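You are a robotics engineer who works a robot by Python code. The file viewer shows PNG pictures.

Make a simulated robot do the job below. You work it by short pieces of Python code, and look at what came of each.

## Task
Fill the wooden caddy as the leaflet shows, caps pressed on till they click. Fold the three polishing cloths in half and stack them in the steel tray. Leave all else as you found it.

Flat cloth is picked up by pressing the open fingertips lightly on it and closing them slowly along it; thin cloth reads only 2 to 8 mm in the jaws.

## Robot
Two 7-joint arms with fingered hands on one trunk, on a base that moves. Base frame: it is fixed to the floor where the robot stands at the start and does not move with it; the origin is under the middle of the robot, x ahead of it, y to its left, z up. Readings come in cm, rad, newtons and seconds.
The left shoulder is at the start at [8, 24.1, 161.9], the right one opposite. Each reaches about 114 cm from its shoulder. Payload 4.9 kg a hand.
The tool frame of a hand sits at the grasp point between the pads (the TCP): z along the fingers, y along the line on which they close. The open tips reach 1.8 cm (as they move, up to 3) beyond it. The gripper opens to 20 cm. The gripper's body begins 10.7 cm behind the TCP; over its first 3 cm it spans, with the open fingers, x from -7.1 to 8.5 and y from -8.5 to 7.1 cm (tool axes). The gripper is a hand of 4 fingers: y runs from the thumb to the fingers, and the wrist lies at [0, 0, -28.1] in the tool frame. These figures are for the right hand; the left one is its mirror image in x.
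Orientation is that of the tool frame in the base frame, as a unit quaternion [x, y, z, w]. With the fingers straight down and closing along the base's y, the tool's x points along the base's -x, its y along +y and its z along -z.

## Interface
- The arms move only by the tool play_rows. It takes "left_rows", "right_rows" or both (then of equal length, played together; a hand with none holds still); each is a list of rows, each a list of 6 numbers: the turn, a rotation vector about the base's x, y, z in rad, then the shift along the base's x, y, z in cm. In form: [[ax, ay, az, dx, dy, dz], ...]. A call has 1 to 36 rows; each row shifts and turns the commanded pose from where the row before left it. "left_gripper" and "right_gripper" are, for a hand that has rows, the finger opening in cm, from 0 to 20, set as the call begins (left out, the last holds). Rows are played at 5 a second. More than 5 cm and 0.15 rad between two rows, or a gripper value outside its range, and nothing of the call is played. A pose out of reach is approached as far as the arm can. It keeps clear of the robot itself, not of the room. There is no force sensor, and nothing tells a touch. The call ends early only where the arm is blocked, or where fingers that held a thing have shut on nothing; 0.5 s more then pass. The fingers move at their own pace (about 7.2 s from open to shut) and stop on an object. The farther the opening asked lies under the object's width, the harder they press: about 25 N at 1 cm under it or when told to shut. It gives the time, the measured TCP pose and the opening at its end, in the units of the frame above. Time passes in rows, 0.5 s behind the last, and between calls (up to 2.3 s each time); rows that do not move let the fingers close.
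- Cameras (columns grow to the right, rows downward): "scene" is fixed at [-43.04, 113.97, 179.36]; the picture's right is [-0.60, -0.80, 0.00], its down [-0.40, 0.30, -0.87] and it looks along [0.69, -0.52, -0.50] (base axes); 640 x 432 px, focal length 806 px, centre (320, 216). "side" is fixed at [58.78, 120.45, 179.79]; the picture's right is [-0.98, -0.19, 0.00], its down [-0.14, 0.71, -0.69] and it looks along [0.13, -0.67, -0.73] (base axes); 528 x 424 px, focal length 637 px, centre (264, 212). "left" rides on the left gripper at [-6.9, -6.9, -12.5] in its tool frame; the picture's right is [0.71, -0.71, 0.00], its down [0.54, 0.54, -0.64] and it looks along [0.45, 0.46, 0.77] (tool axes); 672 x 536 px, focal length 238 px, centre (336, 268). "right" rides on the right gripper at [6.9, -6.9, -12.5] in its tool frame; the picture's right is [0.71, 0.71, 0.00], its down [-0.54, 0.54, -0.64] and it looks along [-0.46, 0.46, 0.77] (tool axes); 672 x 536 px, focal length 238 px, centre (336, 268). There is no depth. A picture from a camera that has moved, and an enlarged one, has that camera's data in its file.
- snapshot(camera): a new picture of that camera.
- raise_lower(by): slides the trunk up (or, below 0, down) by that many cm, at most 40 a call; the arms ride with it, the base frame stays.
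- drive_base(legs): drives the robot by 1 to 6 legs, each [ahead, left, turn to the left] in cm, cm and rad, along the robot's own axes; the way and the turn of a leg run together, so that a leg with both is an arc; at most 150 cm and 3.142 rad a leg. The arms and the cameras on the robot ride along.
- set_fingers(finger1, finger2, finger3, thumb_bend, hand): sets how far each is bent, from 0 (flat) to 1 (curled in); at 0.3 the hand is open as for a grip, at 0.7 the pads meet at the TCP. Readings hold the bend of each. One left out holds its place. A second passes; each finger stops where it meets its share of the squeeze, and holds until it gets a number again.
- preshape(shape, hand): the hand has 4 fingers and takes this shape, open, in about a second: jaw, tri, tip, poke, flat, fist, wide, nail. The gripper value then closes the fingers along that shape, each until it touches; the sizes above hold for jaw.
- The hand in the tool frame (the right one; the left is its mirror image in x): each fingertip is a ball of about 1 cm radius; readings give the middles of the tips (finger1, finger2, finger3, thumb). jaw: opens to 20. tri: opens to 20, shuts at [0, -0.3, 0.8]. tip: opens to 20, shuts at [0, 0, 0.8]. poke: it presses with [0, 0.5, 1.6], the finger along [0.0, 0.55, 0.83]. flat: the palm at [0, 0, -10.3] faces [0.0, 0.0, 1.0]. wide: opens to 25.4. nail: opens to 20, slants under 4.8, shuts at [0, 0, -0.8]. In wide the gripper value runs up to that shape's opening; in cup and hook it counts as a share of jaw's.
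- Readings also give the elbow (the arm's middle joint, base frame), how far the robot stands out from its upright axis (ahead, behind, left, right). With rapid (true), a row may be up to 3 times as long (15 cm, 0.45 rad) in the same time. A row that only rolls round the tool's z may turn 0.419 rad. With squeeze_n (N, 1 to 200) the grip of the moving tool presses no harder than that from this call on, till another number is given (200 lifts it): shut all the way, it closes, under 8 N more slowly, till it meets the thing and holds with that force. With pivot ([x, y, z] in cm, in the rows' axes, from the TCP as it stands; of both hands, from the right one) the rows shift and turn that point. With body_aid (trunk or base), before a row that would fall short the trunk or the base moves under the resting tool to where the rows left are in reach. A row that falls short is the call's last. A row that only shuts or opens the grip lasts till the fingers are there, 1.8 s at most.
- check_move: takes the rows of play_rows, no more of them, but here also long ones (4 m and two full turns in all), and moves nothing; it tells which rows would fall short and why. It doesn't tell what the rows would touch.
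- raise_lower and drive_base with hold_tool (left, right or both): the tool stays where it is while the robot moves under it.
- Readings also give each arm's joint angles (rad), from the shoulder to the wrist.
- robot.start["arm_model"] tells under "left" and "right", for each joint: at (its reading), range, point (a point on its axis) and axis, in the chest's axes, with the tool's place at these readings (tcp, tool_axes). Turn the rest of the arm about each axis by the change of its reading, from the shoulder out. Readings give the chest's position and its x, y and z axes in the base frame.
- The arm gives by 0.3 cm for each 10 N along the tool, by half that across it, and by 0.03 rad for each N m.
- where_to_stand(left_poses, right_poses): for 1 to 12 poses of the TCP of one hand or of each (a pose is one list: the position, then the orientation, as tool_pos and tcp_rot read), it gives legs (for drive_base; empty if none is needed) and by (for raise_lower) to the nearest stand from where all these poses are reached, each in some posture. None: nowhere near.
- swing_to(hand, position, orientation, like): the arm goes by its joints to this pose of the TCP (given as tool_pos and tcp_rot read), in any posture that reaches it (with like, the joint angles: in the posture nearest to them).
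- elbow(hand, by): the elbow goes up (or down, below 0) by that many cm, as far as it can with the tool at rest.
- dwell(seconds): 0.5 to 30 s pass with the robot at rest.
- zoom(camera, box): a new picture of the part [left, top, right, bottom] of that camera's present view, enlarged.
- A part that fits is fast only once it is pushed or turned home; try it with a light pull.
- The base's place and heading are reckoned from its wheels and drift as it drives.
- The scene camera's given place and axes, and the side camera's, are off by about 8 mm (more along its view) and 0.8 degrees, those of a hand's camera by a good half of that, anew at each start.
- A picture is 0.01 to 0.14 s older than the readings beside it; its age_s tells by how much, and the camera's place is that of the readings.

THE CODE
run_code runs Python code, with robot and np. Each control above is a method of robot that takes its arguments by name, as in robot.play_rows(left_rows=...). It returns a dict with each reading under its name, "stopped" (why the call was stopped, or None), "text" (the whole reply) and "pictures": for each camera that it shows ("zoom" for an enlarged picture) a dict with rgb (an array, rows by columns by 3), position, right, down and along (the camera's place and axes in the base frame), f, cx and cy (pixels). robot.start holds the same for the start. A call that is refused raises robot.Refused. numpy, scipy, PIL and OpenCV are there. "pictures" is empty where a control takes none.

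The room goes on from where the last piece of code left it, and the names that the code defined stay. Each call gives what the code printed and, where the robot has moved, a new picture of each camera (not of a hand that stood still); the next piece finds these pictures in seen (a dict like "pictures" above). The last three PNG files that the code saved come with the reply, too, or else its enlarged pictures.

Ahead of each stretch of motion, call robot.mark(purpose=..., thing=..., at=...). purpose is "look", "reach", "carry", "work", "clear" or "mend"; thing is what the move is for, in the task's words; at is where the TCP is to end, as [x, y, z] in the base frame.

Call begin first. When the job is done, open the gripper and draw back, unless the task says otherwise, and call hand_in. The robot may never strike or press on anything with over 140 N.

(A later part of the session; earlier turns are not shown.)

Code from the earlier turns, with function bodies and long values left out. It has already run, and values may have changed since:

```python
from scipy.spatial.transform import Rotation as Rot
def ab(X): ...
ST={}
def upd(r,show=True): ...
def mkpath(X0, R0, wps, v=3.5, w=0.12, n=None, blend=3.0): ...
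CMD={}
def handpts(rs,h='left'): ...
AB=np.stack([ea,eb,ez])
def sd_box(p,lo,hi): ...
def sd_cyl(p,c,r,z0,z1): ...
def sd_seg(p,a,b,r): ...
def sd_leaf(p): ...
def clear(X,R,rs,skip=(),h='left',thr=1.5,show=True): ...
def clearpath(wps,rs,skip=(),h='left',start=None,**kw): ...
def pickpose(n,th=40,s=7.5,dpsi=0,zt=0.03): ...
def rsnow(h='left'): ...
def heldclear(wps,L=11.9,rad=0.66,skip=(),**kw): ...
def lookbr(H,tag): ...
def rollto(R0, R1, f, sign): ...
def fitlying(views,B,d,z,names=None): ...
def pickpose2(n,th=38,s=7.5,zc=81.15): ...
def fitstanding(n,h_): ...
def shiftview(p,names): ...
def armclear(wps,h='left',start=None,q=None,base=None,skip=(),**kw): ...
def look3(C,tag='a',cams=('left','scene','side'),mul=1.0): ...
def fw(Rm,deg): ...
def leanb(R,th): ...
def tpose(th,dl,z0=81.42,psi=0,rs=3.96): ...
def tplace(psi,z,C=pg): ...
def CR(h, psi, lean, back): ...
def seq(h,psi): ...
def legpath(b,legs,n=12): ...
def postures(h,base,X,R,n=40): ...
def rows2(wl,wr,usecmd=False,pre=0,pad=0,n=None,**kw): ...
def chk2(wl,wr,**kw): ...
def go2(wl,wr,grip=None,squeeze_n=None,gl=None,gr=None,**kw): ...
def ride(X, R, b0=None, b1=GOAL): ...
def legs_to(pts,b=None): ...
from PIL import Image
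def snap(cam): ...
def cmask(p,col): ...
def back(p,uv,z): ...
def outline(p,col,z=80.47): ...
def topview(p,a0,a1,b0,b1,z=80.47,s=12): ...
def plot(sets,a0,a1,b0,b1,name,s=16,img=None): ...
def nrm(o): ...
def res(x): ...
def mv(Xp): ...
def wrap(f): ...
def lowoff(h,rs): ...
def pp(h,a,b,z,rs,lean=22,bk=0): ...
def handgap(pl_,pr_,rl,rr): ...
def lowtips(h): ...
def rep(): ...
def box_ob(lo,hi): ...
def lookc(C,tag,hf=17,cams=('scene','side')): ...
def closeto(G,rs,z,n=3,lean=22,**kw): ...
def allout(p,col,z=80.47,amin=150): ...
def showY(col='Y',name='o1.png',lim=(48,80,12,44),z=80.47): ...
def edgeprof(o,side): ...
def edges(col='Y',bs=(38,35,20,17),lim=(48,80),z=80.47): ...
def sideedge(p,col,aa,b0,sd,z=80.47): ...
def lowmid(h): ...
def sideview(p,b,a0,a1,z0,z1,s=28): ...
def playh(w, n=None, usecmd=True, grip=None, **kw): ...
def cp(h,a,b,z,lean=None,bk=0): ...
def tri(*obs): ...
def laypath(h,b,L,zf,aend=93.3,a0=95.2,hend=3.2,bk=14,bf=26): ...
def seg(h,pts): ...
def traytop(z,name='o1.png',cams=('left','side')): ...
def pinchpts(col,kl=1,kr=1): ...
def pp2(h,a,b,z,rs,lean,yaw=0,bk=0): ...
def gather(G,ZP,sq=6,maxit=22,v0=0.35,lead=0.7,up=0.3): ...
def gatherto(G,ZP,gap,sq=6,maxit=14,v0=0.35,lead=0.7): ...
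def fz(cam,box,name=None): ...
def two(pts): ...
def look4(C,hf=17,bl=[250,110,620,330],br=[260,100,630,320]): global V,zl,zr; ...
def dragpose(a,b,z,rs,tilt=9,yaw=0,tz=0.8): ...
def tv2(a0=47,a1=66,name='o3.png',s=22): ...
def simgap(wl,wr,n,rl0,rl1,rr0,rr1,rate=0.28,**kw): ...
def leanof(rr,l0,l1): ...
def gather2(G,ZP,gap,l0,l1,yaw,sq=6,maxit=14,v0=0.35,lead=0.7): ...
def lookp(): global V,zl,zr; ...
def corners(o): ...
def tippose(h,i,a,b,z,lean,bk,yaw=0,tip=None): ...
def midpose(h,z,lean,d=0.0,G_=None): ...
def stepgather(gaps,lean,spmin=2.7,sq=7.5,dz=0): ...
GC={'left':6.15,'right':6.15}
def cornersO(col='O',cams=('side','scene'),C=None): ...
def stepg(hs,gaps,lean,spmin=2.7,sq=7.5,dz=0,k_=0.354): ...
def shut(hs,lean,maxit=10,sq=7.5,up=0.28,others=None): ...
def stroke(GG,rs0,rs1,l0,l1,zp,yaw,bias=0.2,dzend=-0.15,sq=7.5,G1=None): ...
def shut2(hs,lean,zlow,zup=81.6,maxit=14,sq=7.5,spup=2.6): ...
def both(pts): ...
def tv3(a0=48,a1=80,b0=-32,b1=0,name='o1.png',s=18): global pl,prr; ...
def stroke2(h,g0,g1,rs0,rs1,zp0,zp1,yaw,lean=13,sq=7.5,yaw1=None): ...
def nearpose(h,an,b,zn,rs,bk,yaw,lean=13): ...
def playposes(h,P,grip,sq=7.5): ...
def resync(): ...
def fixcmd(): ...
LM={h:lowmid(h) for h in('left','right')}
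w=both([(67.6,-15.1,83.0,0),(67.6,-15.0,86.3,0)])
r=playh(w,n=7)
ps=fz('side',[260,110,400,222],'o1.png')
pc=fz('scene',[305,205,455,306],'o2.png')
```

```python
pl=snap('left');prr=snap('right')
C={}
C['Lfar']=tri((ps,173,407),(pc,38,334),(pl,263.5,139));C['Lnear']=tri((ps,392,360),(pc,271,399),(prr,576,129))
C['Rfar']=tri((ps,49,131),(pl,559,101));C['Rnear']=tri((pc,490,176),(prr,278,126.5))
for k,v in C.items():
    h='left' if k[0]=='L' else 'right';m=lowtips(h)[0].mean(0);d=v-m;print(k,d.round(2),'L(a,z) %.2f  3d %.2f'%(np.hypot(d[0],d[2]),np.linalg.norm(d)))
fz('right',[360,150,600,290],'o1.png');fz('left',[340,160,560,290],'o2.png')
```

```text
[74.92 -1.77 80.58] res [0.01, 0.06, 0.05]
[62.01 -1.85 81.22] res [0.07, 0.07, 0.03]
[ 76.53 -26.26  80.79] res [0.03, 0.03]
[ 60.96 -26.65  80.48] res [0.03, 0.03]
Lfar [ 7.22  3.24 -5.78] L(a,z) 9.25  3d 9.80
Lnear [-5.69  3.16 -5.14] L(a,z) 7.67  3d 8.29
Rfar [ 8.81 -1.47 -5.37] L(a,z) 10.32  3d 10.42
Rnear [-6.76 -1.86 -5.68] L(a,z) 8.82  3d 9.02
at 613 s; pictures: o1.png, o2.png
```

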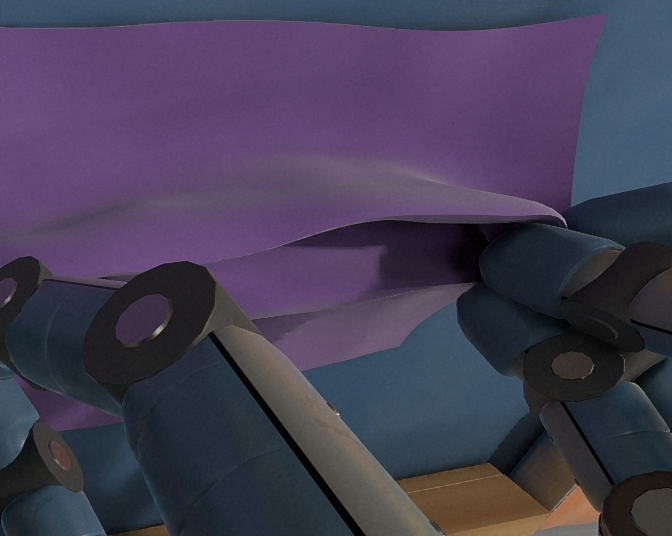

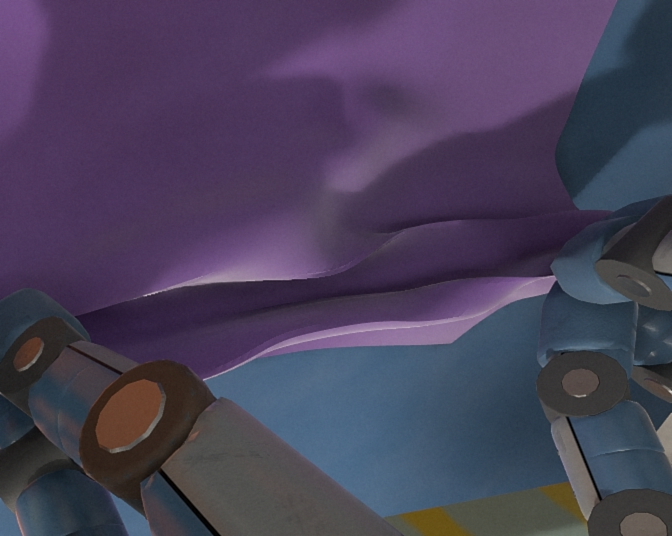

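```python
zr_=fz('right',[360,150,600,290]);zl_=fz('left',[340,160,560,290])
def ray(p,u,v):
    d=np.array(p['along'])+(u-p['cx'])/p['f']*np.array(p['right'])+(v-p['cy'])/p['f']*np.array(p['down']);return ab(np.array(p['position'])),AB@d
def curve2(p1,c1,p2,c2,bs):
    def dense(c): c=np.array(c,float);t=np.linspace(0,len(c)-1,300);return np.stack([np.interp(t,np.arange(len(c)),c[:,k]) for k in(0,1)],1)
    R1=[ray(p1,*q) for q in dense(c1)];R2=[ray(p2,*q) for q in dense(c2)];o1,o2=R1[0][0],R2[0][0];D1=np.array([r[1] for r in R1]);D2=np.array([r[1] for r in R2])
    from scipy.spatial import cKDTree
    for b in bs:
        P1=o1+D1*((b-o1[1])/D1[:,1])[:,None];P2=o2+D2*((b-o2[1])/D2[:,1])[:,None]
        d,i=cKDTree(P2).query(P1);j=d.argmin();print(b,P1[j].round(2),'d %.2f'%d[j])
farL=[(100,311),(160,291),(220,281),(310,278),(350,262),(395,233),(450,221),(560,214)];nearL=[(215,374),(260,348),(330,328),(420,318),(480,305),(530,284)]
nearR=[(110,277),(215,261),(280,245),(350,224),(400,218),(480,222),(555,222)];farR=[(260,320),(350,302),(450,286),(480,283)]
print('far');curve2(zl_,farL,zr_,farR,(-9,-11,-13,-15))
print('near');curve2(zl_,nearL,zr_,nearR,(-11,-13,-15,-18,-20))
e=edges('P',bs=(-8,-12,-15,-18,-22))
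```

```text
far
-9 [68.35 -9.   85.38] d 0.03
-11 [ 68.6  -11.    85.19] d 0.00
-13 [ 68.68 -13.    85.34] d 0.05
-15 [ 68.73 -15.    85.61] d 1.27
near
-11 [ 67.89 -11.    88.03] d 2.95
-13 [ 65.87 -13.    85.5 ] d 0.02
-15 [ 66.39 -15.    85.28] d 0.02
-18 [ 66.59 -18.    85.36] d 0.04
-20 [ 66.98 -20.    85.77] d 1.91
far  [75.87 76.68 76.94 76.75 76.43]  near [62.29 61.91 61.78 61.8  61.58]  len [13.58 14.77 15.16 14.95 14.85]  mid [69.08 69.29 69.36 69.28 69.01]
at 613 s; pictures: 1767_zoom.png, 1768_zoom.png
```

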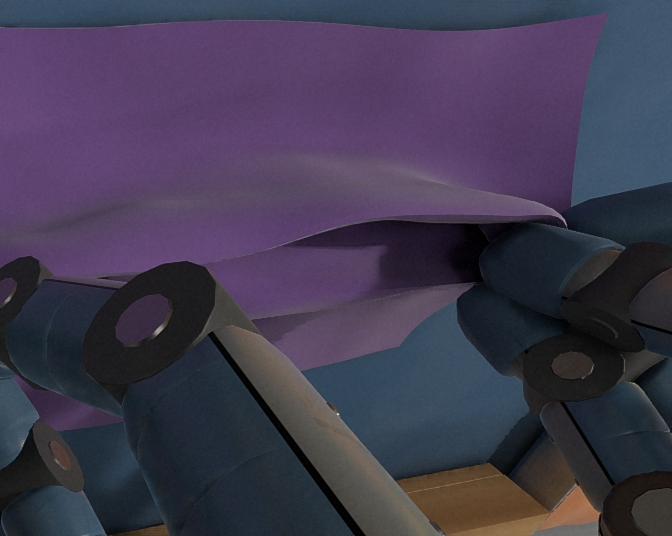

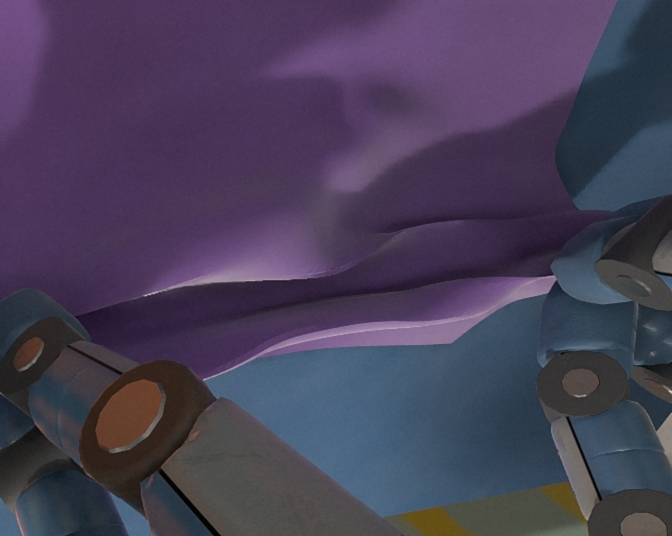

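```python
def stroke3(A,lean=13,sq=7.5,bk=0):
    # A: {h:(g0,g1,rs0,rs1,z0,z1,yaw)}
    n=max(int(np.ceil(abs(v[3]-v[2])/0.278)) for v in A.values());a={}
    for h,(g0,g1,rs0,rs1,z0,z1,yaw) in A.items():
        sg=np.sign(rs1-rs0);X,R=CMD[h];rows=[];g0=np.array(g0,float);g1=np.array(g1,float)
        for k in range(n):
            rs=rs0+sg*min(0.278*(k+1.6),abs(rs1-rs0));f=(rs-rs0)/(rs1-rs0);g=g0+(g1-g0)*f
            X2,R2=pp2(h,g[0],g[1],z0+(z1-z0)*f,rs,lean,yaw,bk)
            rows.append(list(map(float,np.concatenate([Rot.from_matrix(R2@R.T).as_rotvec(),X2-X]))));X,R=X2,R2
        CMD[h]=(X,R);GC[h]=2*rs1-2;a[h+'_rows']=rows;a[h+'_gripper']=2*rs1-2
    r=upd(robot.play_rows(**a,squeeze_n=sq));print(r['stopped']);rep()
    if r['stopped']: fixcmd()
print(handgap(pp2('left',65,-4.8,81.05,5.2,13),pp2('right',65,-25.2,81.05,5.2,13),5.4,5.4))
robot.mark(purpose='mend',thing='purple polishing cloth',at=list(map(float,pp2('left',65,-4.8,81.05,5.2,13)[0])))
w=both([(67.8,-15.0,81.7,0)])
r=playh(w,n=5);print(r['stopped']);rep()
tv3(name='o1.png');pc=fz('scene',[305,205,455,306],'o2.png')
```

```text
1.3689456012215944
None
left gap 0.0 rs [1.   1.9  0.99 0.71] low [[66.84, -4.81, 81.88], [68.79, -5.28, 81.76]] up [[67.37, -6.59, 81.81], [68.81, -6.53, 82.02]] err [-0.03  0.1   0.13]
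right gap 1.52 rs [0.74 1.13 1.23 1.3 ] low [[66.92, -24.85, 81.71], [68.84, -24.67, 81.71]] up [[67.31, -23.53, 82.29], [68.62, -23.18, 82.25]] err [0.02 0.05 0.1 ]
at 615 s; pictures: scene, right, left, side, o1.png, o2.png
```

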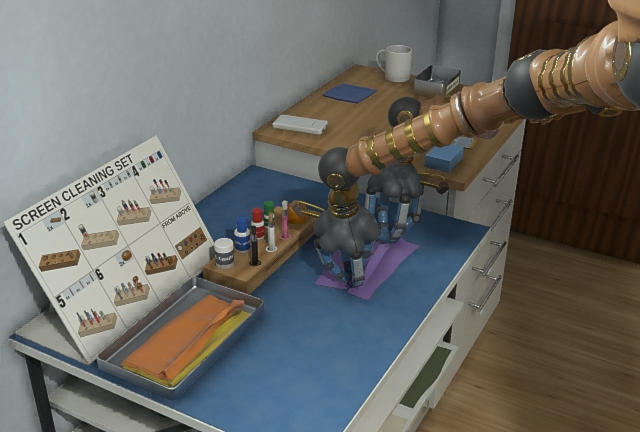

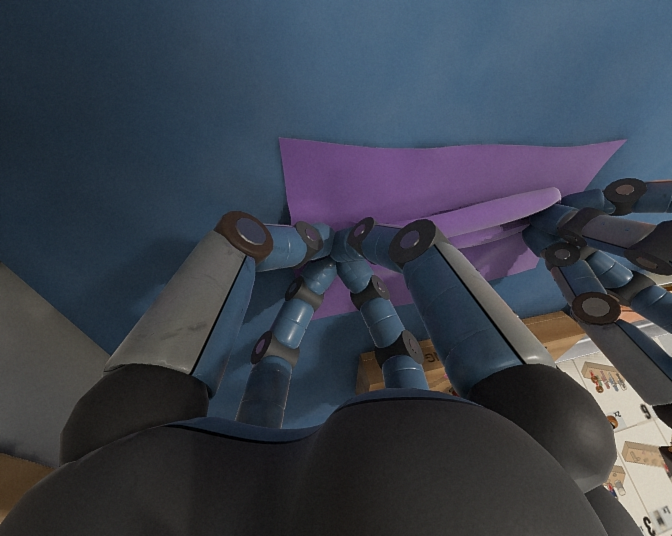

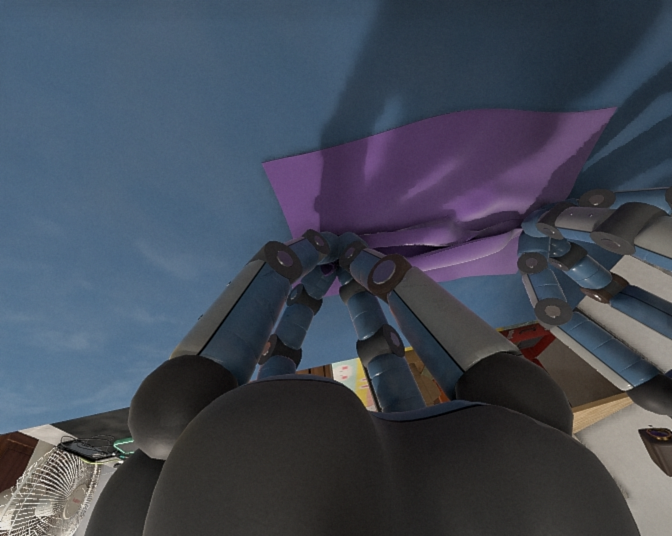

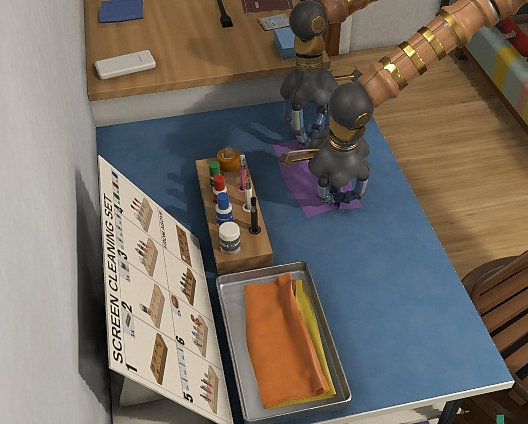

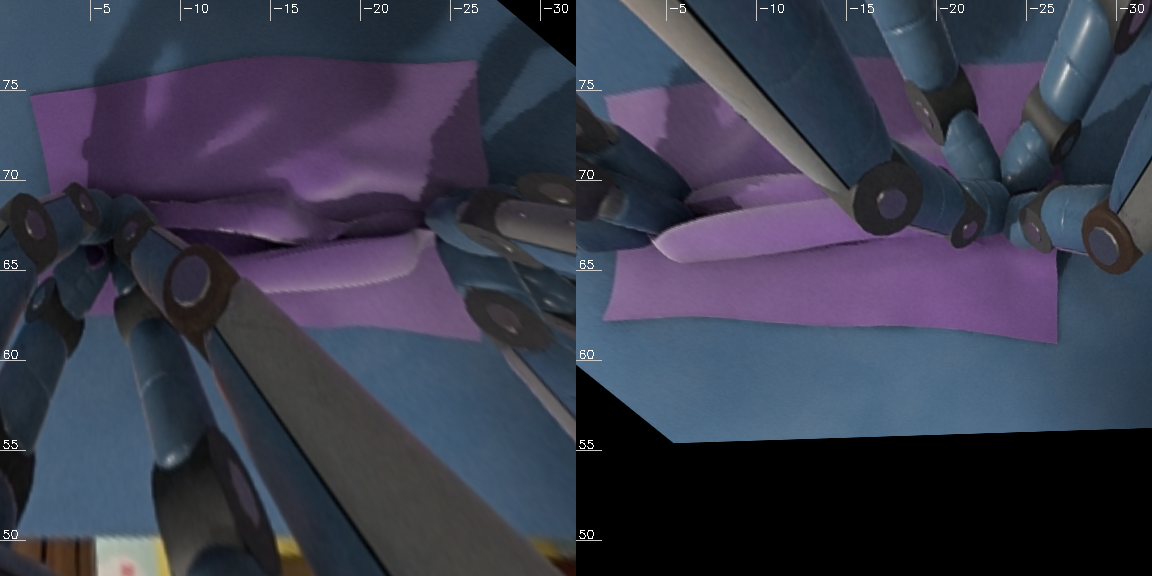

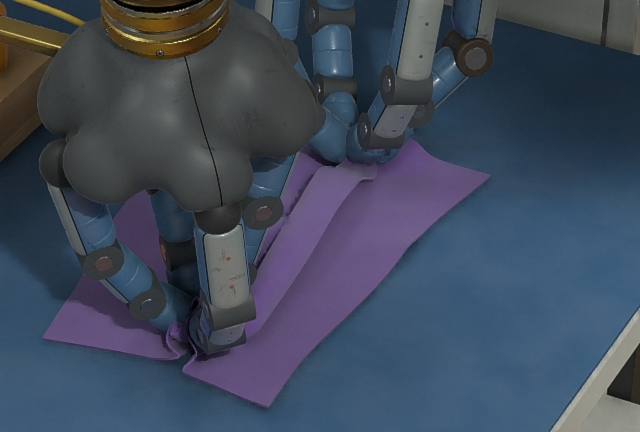

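```python
w={'left':[pp2('left',67.8,-4.9,84.6,2.5,13),pp2('left',69.0,-5.3,87.0,2.5,13,0,8)],'right':[pp2('right',67.8,-25.0,84.6,2.5,13),pp2('right',69.0,-24.6,87.0,2.5,13,0,8)]}
robot.mark(purpose='mend',thing='purple polishing cloth',at=list(map(float,w['left'][-1][0])))
r=playh(w,n=7,pre=4,grip=3.0,squeeze_n=7.5);print(r['stopped']);rep()
if ST['stopped']: fixcmd()
tv3(52,82,name='o1.png');pc=fz('scene',[305,205,455,306],'o2.png');ps=fz('side',[260,120,390,224],'o3.png')
```

```text
None
left gap 3.04 rs [2.48 2.47 2.54 2.46] low [[67.31, -5.29, 86.74], [70.78, -5.29, 87.29]] up [[67.15, -8.74, 87.58], [70.57, -8.72, 88.15]] err [0.03 0.04 0.01]
right gap 3.0 rs [2.52 2.51 2.47 2.52] low [[67.29, -24.58, 86.65], [70.81, -24.51, 87.16]] up [[67.19, -21.1, 87.51], [70.76, -21.15, 87.88]] err [ 0.04  0.02 -0.05]
at 618 s; pictures: scene, right, left, side, o1.png, o2.png, o3.png
```

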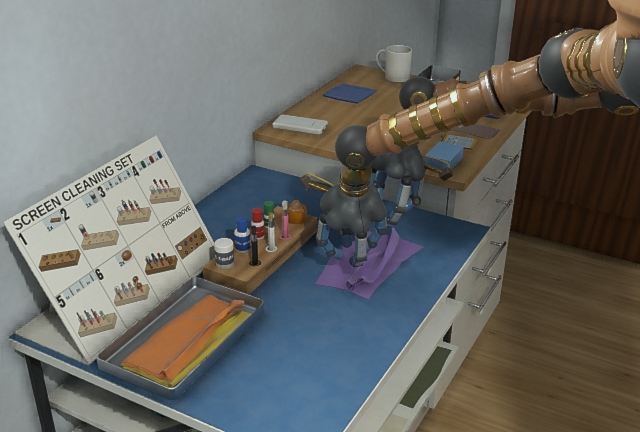

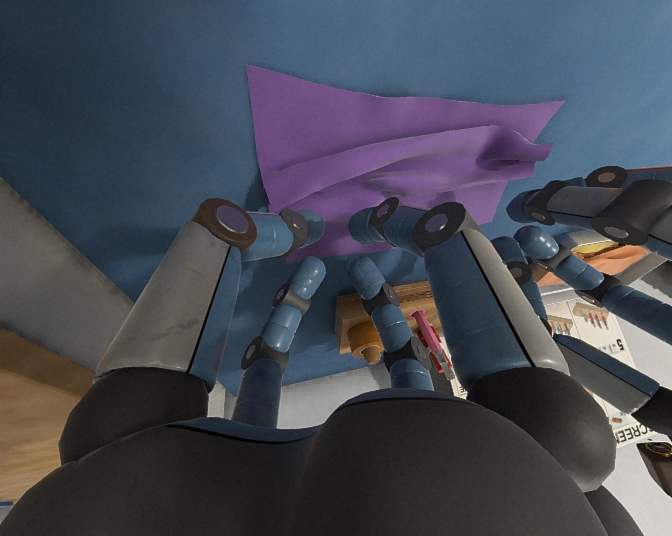

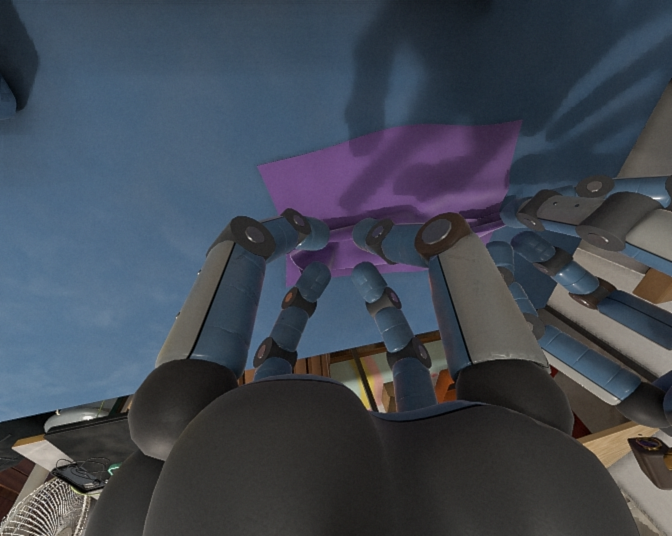

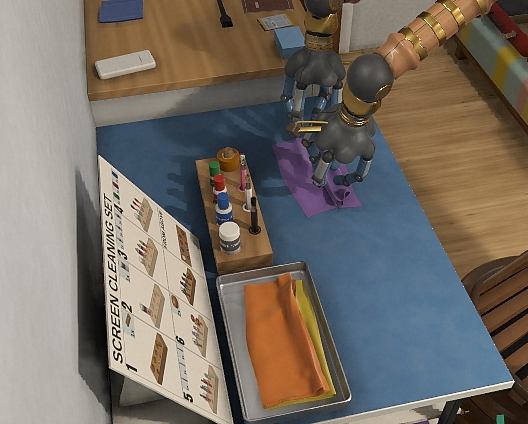

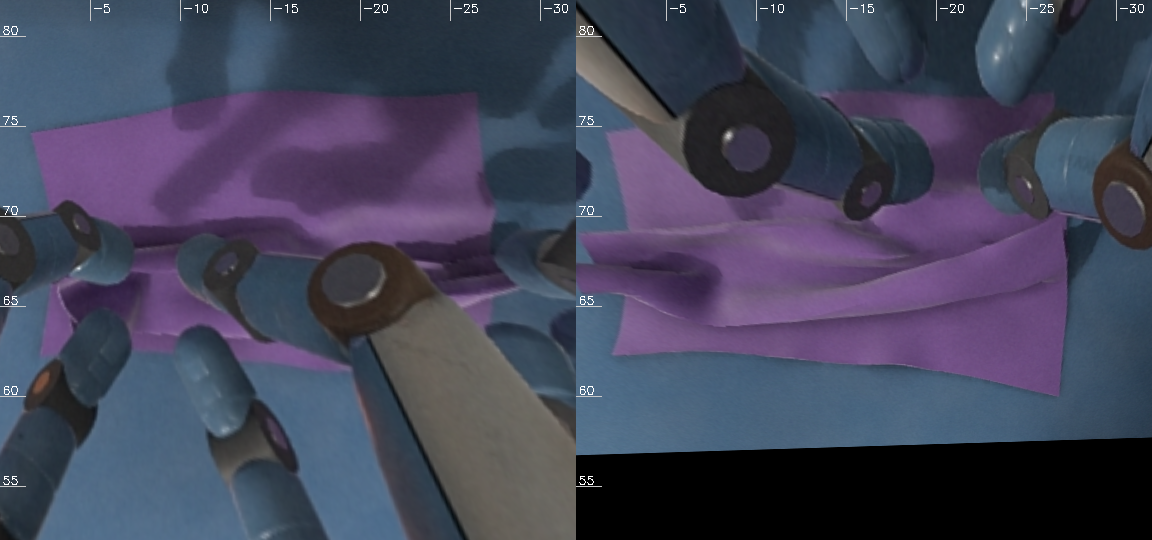

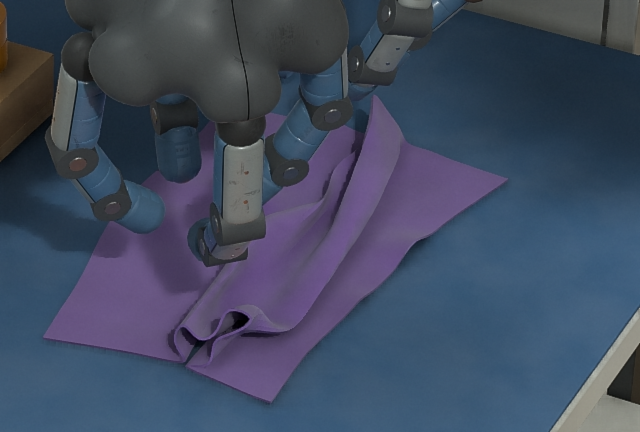

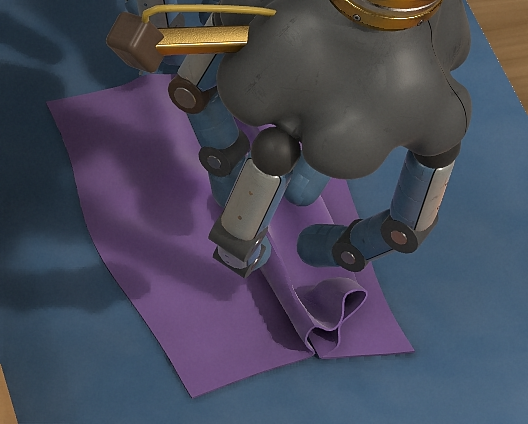

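```python
def farpose(h,af,b,zf,rs,bk,yaw=0,lean=13):
    d=0.7071*rs;return pp2(h,af-d*np.cos(np.radians(bk)),b,zf-d*np.sin(np.radians(bk)),rs,lean,yaw,bk)
e=edges('P',bs=(-3,-4,-5,-15,-24,-25))
w={'left':[farpose('left',64.6,-4.3,86.3,4.3,0),farpose('left',63.4,-3.8,84.0,4.5,-6),farpose('left',63.4,-3.8,81.1,4.5,-6)],
   'right':[farpose('right',63.5,-24.6,86.3,4.3,0),farpose('right',61.7,-24.6,84.0,4.5,-6),farpose('right',61.7,-24.6,81.1,4.5,-6)]}
simgap(w['left'],w['right'],11,2.5,4.5,2.5,4.5,blend=1)
robot.mark(purpose='mend',thing='purple polishing cloth',at=list(map(float,w['left'][-1][0])))
r=playh(w,n=11,blend=1,grip=7.0,squeeze_n=7.5);print(r['stopped']);rep()
if ST['stopped']: fixcmd()
tv3(50,80,name='o1.png');pc=fz('scene',[305,205,455,306],'o2.png')
```

```text
far  [74.85 74.97 75.13 76.96 76.67 76.79]  near [62.26 62.32 62.42 61.76 60.59 60.35]  len [12.58 12.65 12.71 15.2  16.07 16.43]  mid [68.56 68.65 68.78 69.36 68.63 68.57]
gaps [5.5, 5.1, 4.6, 4.2, 3.7, 3.4, 3.4, 3.6, 3.6, 3.6, 3.6] {}
None
left gap 6.99 rs [4.3  4.52 4.52 4.41] low [[57.11, -3.65, 81.93], [63.3, -3.77, 81.46]] up [[57.26, -9.9, 83.37], [63.51, -9.84, 82.68]] err [0.04 0.12 0.17]
right gap 6.92 rs [4.39 4.51 4.25 4.41] low [[55.54, -24.57, 81.93], [61.63, -24.5, 81.53]] up [[55.66, -18.48, 83.22], [61.96, -18.42, 82.64]] err [ 0.08 -0.02  0.16]
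at 621 s; pictures: scene, right, left, side, o1.png, o2.png
```

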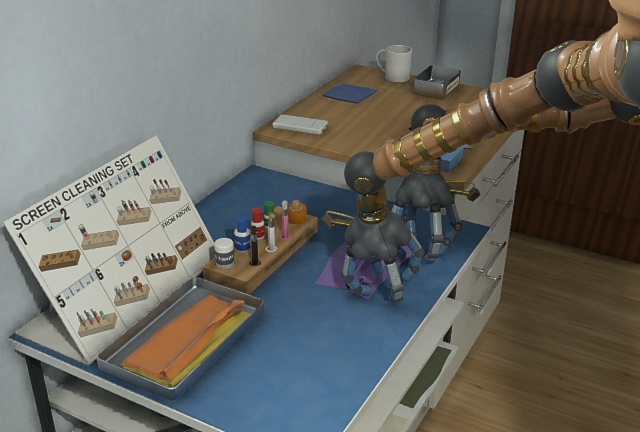

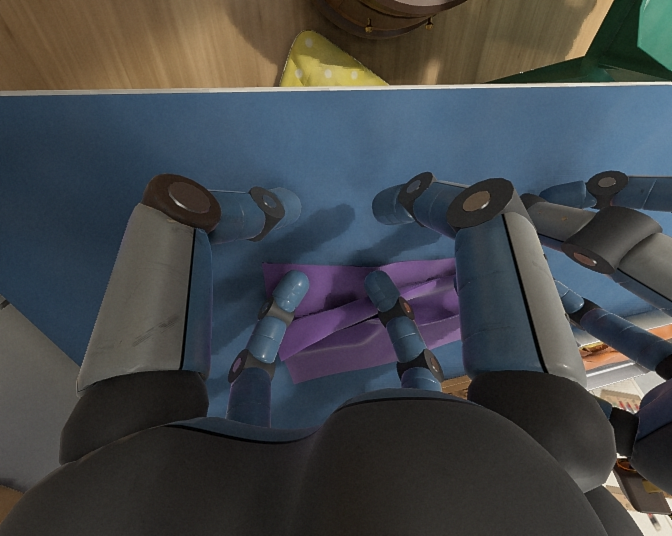

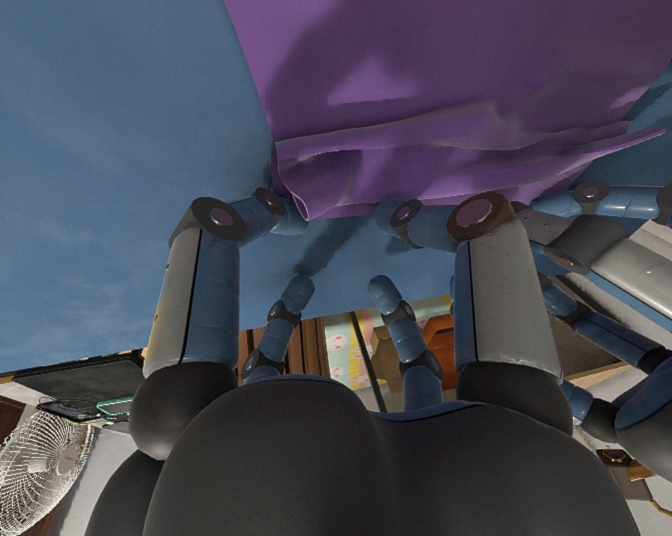

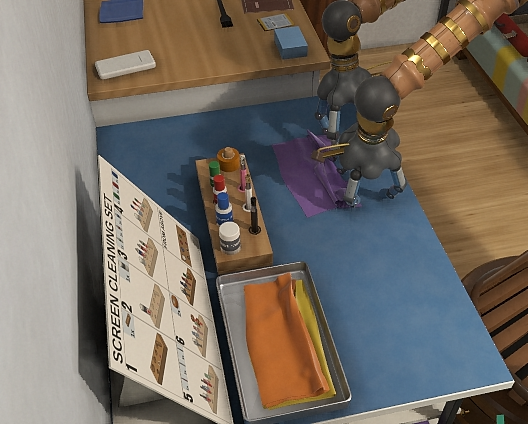

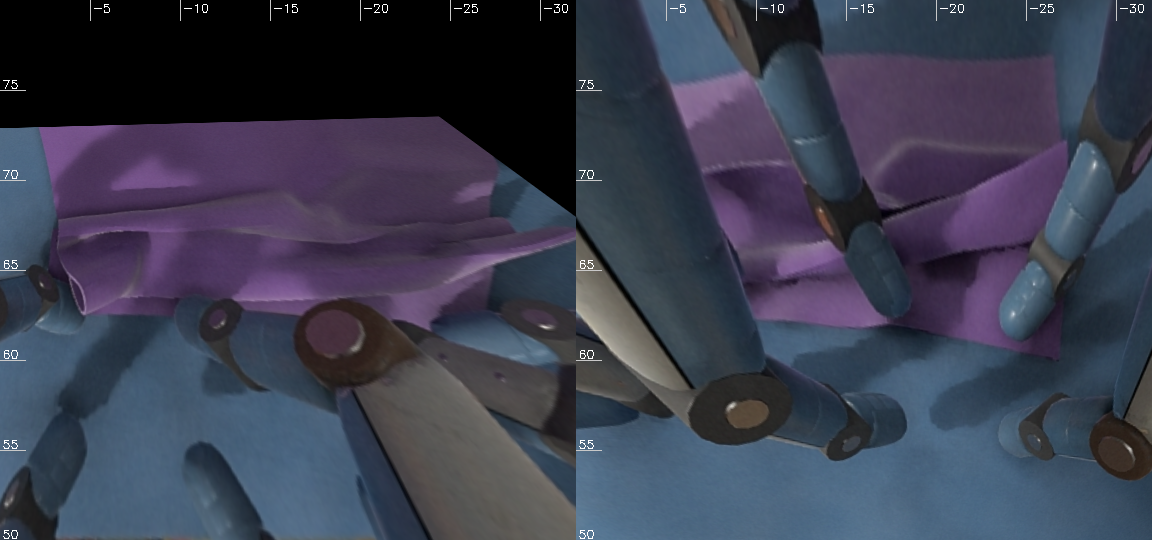

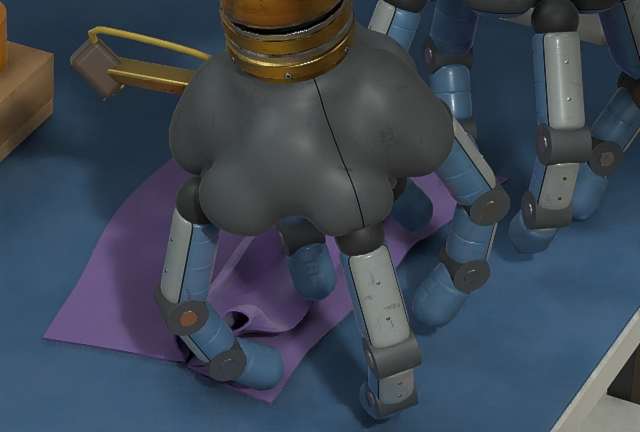

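```python
w={'left':[farpose('left',52.4,-3.7,81.05,4.5,-6)],'right':[farpose('right',53.6,-24.7,81.05,4.5,-6)]}
print(robot.check_move(left_rows=mkpath(*CMD['left'],w['left'],n=14),right_rows=mkpath(*CMD['right'],w['right'],n=14))['text'][:60])
robot.mark(purpose='mend',thing='purple polishing cloth',at=list(map(float,w['left'][-1][0])))
r=playh(w,n=14);print(r['stopped']);rep()
if ST['stopped']: fixcmd()
pc=fz('scene',[300,205,470,320],'o2.png');ps=fz('side',[260,110,420,238],'o3.png')
Image.fromarray(plot([],48,80,-32,0,None,s=18,img=topview(pc,48,80,-32,0,z=80.47,s=18))).save('o1.png')
```

```text
every row is in reach
left fingertips at the last pose, as n
None
left gap 7.03 rs [4.51 4.52 4.52 4.41] low [[46.32, -3.53, 81.97], [52.73, -3.64, 81.42]] up [[46.42, -9.79, 83.41], [52.68, -9.75, 82.77]] err [0.22 0.12 0.28]
right gap 6.95 rs [4.39 4.51 4.57 4.41] low [[47.72, -24.66, 82.06], [54.09, -24.63, 81.41]] up [[47.79, -18.56, 83.32], [54.08, -18.45, 82.79]] err [0.33 0.03 0.35]
at 624 s; pictures: scene, right, left, side, o2.png, o3.png, o1.png
```

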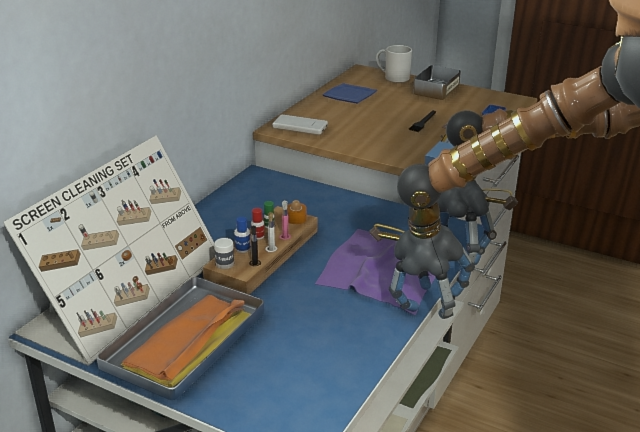

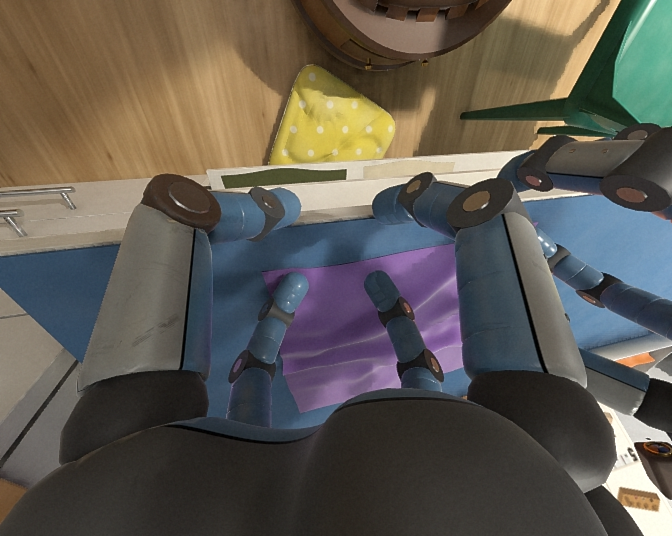

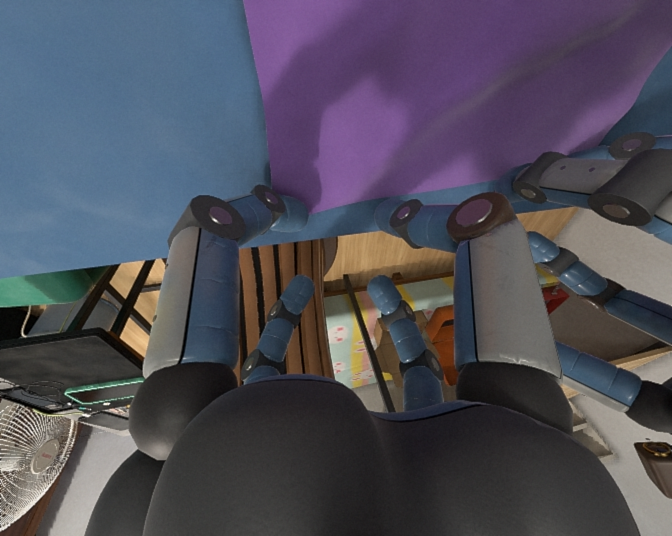

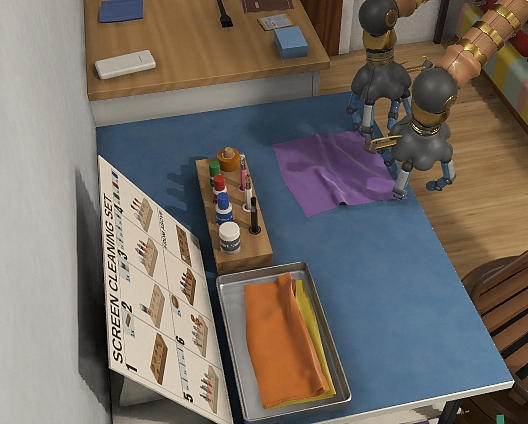

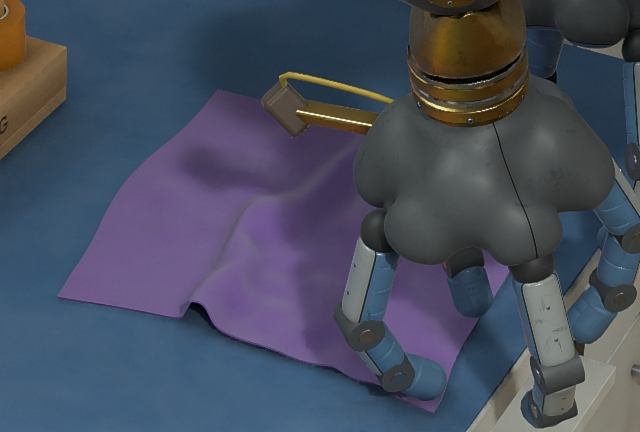

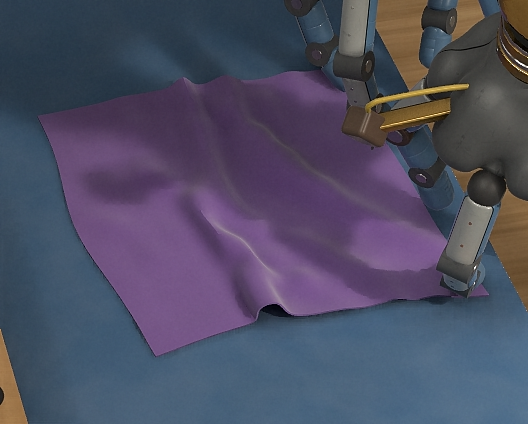

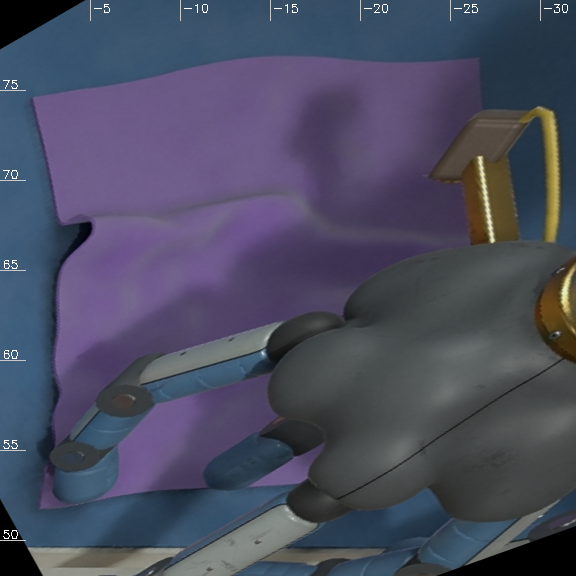

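```python
w={'right':[farpose('right',52.8,-24.7,81.05,4.5,-6)]}
r=playh(w,n=2)
w={'left':[farpose('left',53.0,-3.8,83.8,4.5,-5),pp2('left',62,-4.9,85.2,3.9,13),pp2('left',65.8,-5.1,84.0,3.8,13)],
   'right':[farpose('right',53.4,-24.7,83.8,4.5,-5),pp2('right',63,-25.2,85.2,4.0,13),pp2('right',66.8,-25.3,84.0,4.0,13)]}
robot.mark(purpose='reach',thing='purple polishing cloth',at=list(map(float,w['left'][-1][0])))
r=playh(w,n=10,blend=1.5,grip={'left':5.6,'right':6.0},squeeze_n=7.5);print(r['stopped']);rep()
if ST['stopped']: fixcmd()
tv3(50,80,name='o1.png');pc=fz('scene',[300,205,470,320],'o2.png');ps=fz('side',[260,110,420,238],'o3.png')
e=edges('P',bs=(-4,-5,-6,-15,-24,-25,-26))
```

```text
None
left gap 5.62 rs [3.73 3.76 3.83 3.69] low [[63.09, -5.06, 84.07], [68.37, -5.07, 84.07]] up [[63.05, -10.3, 85.29], [68.38, -10.17, 85.28]] err [-0.05  0.07  0.08]
right gap 5.85 rs [3.96 4.02 4.04 3.94] low [[64.04, -25.18, 83.88], [69.68, -25.19, 83.92]] up [[63.96, -19.77, 85.32], [69.67, -19.74, 85.32]] err [-0.01  0.08 -0.01]
far  [75.02 75.17 75.33 76.97 76.7  76.77 76.86]  near [53.84 53.92 54.08 54.44 54.74 54.88 54.93]  len [21.17 21.25 21.25 22.53 21.96 21.89 21.92]  mid [64.43 64.54 64.7  65.7  65.72 65.82 65.89]
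at 628 s; pictures: scene, right, left, side, o1.png, o2.png, o3.png
```

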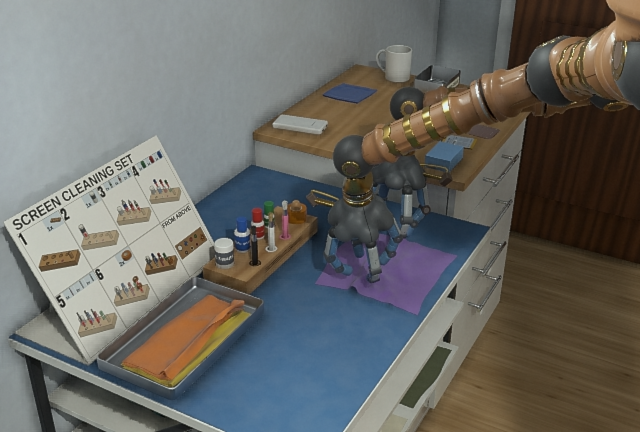

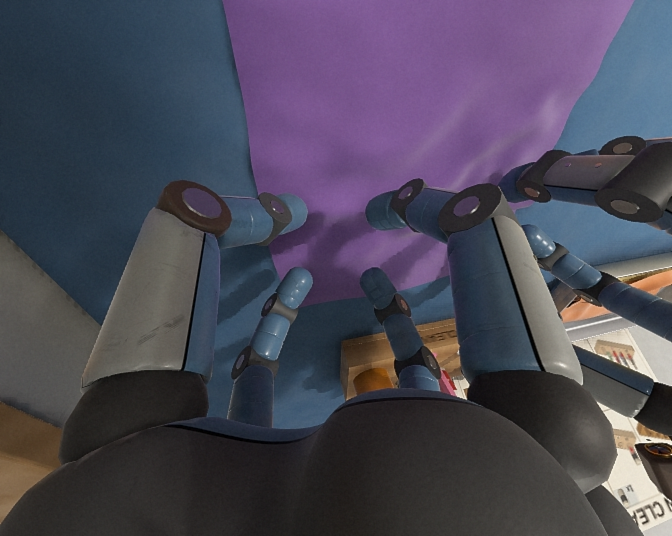

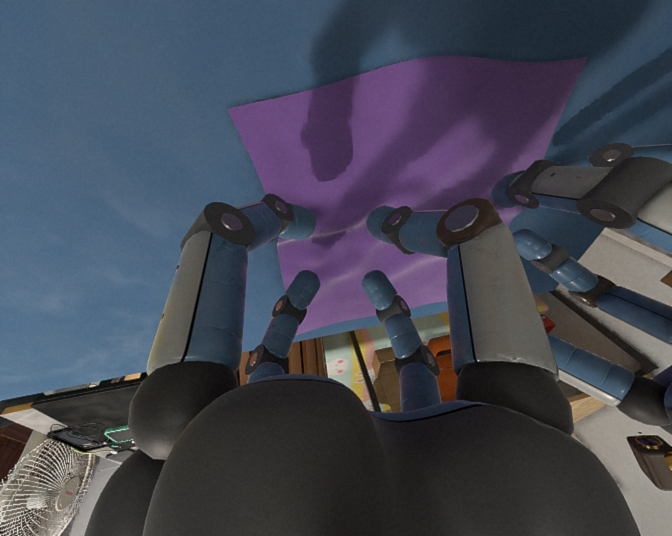

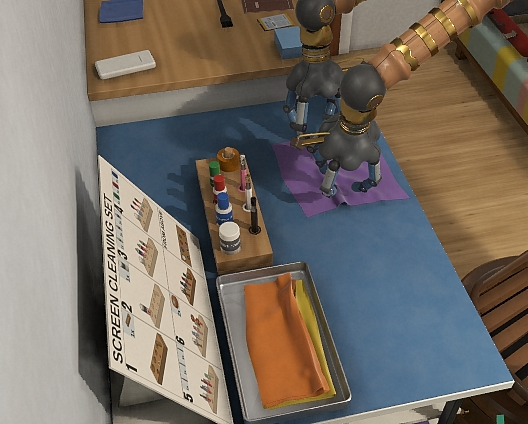

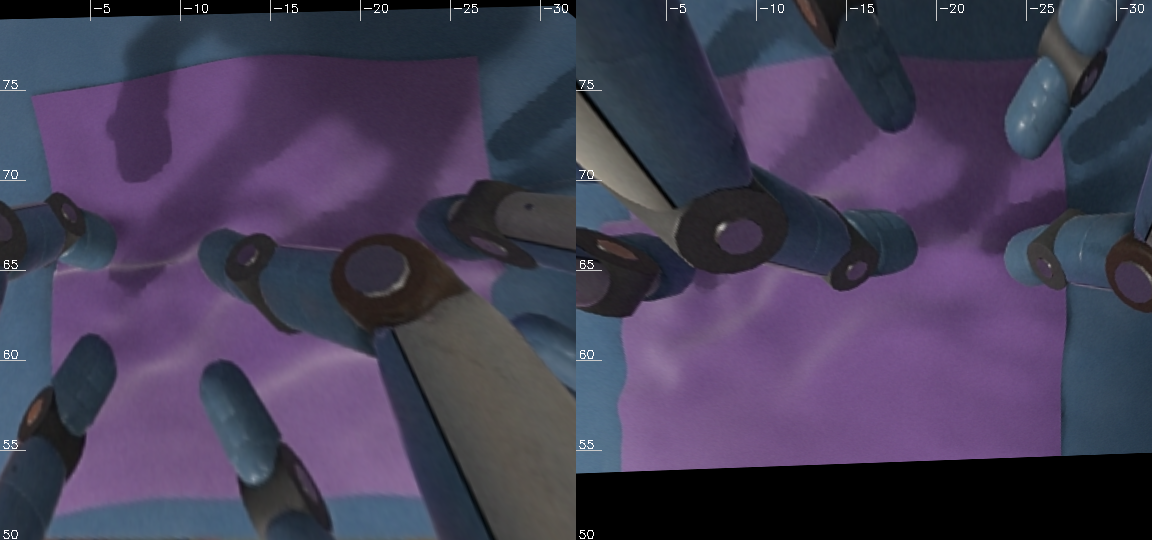

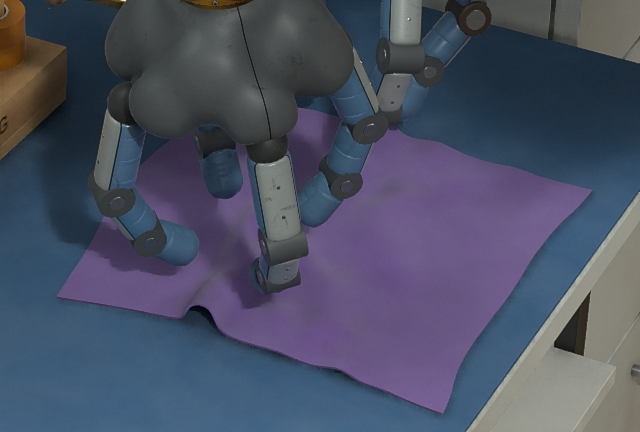

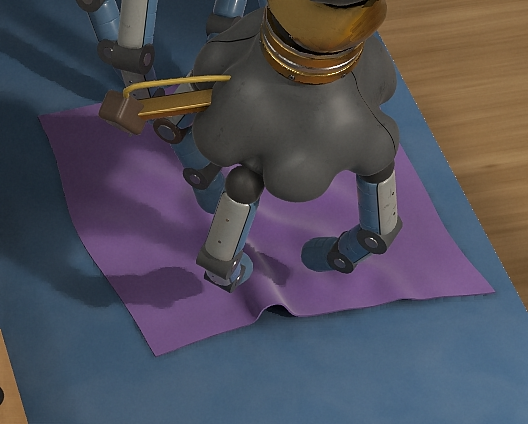

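```python
w={'left':[pp2('left',65.75,-5.0,81.05,3.8,13)],'right':[pp2('right',66.45,-25.3,81.05,4.3,13)]}
robot.mark(purpose='work',thing='purple polishing cloth',at=list(map(float,pp2('left',66.5,-4.9,81.05,3.0,13)[0])))
r=playh(w,n=5,grip={'left':5.6,'right':6.6},squeeze_n=7.5);print(r['stopped']);rep()
if ST['stopped']: fixcmd()
stroke3({'left':((65.75,-5.0),(66.6,-4.85),3.8,3.0,81.05,81.0,0),'right':((66.45,-25.3),(67.65,-25.45),4.3,3.0,81.05,81.0,0)})
tv3(50,80,name='o1.png');pc=fz('scene',[300,205,470,320],'o2.png');pb=fz('right',[230,150,560,320],'o3.png')
e=edges('P',bs=(-4,-5,-6,-15,-24,-25,-26))
```

```text
None
left gap 5.66 rs [3.78 3.76 3.83 3.69] low [[62.97, -4.94, 81.37], [68.42, -4.9, 81.4]] up [[63.0, -10.12, 82.58], [68.33, -9.98, 82.57]] err [-0.05  0.16  0.33]
right gap 6.61 rs [4.32 4.27 4.16 4.25] low [[63.5, -25.26, 81.43], [69.52, -25.14, 81.46]] up [[63.42, -19.38, 82.71], [69.48, -19.34, 82.8]] err [0.06 0.01 0.37]
None
left gap 3.88 rs [2.87 2.72 2.93 3.04] low [[64.49, -5.1, 81.39], [68.56, -4.93, 81.44]] up [[64.41, -8.88, 82.31], [68.64, -8.98, 82.3]] err [-0.1   0.03  0.34]
right gap 4.14 rs [1.98 2.01 2.11 2.52] low [[65.83, -25.04, 81.52], [69.14, -24.72, 81.65]] up [[66.18, -21.99, 82.36], [68.96, -21.88, 82.42]] err [-0.04  0.16  0.11]
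far  [75.15 75.19 75.35 76.93 76.4  76.47 76.52]  near [56.   55.19 55.13 55.74 56.08 56.07 56.1 ]  len [19.15 20.01 20.22 21.19 20.32 20.4  20.42]  mid [65.57 65.19 65.24 66.34 66.24 66.27 66.31]
at 631 s; pictures: scene, right, left, side, o1.png, o2.png, o3.png
```

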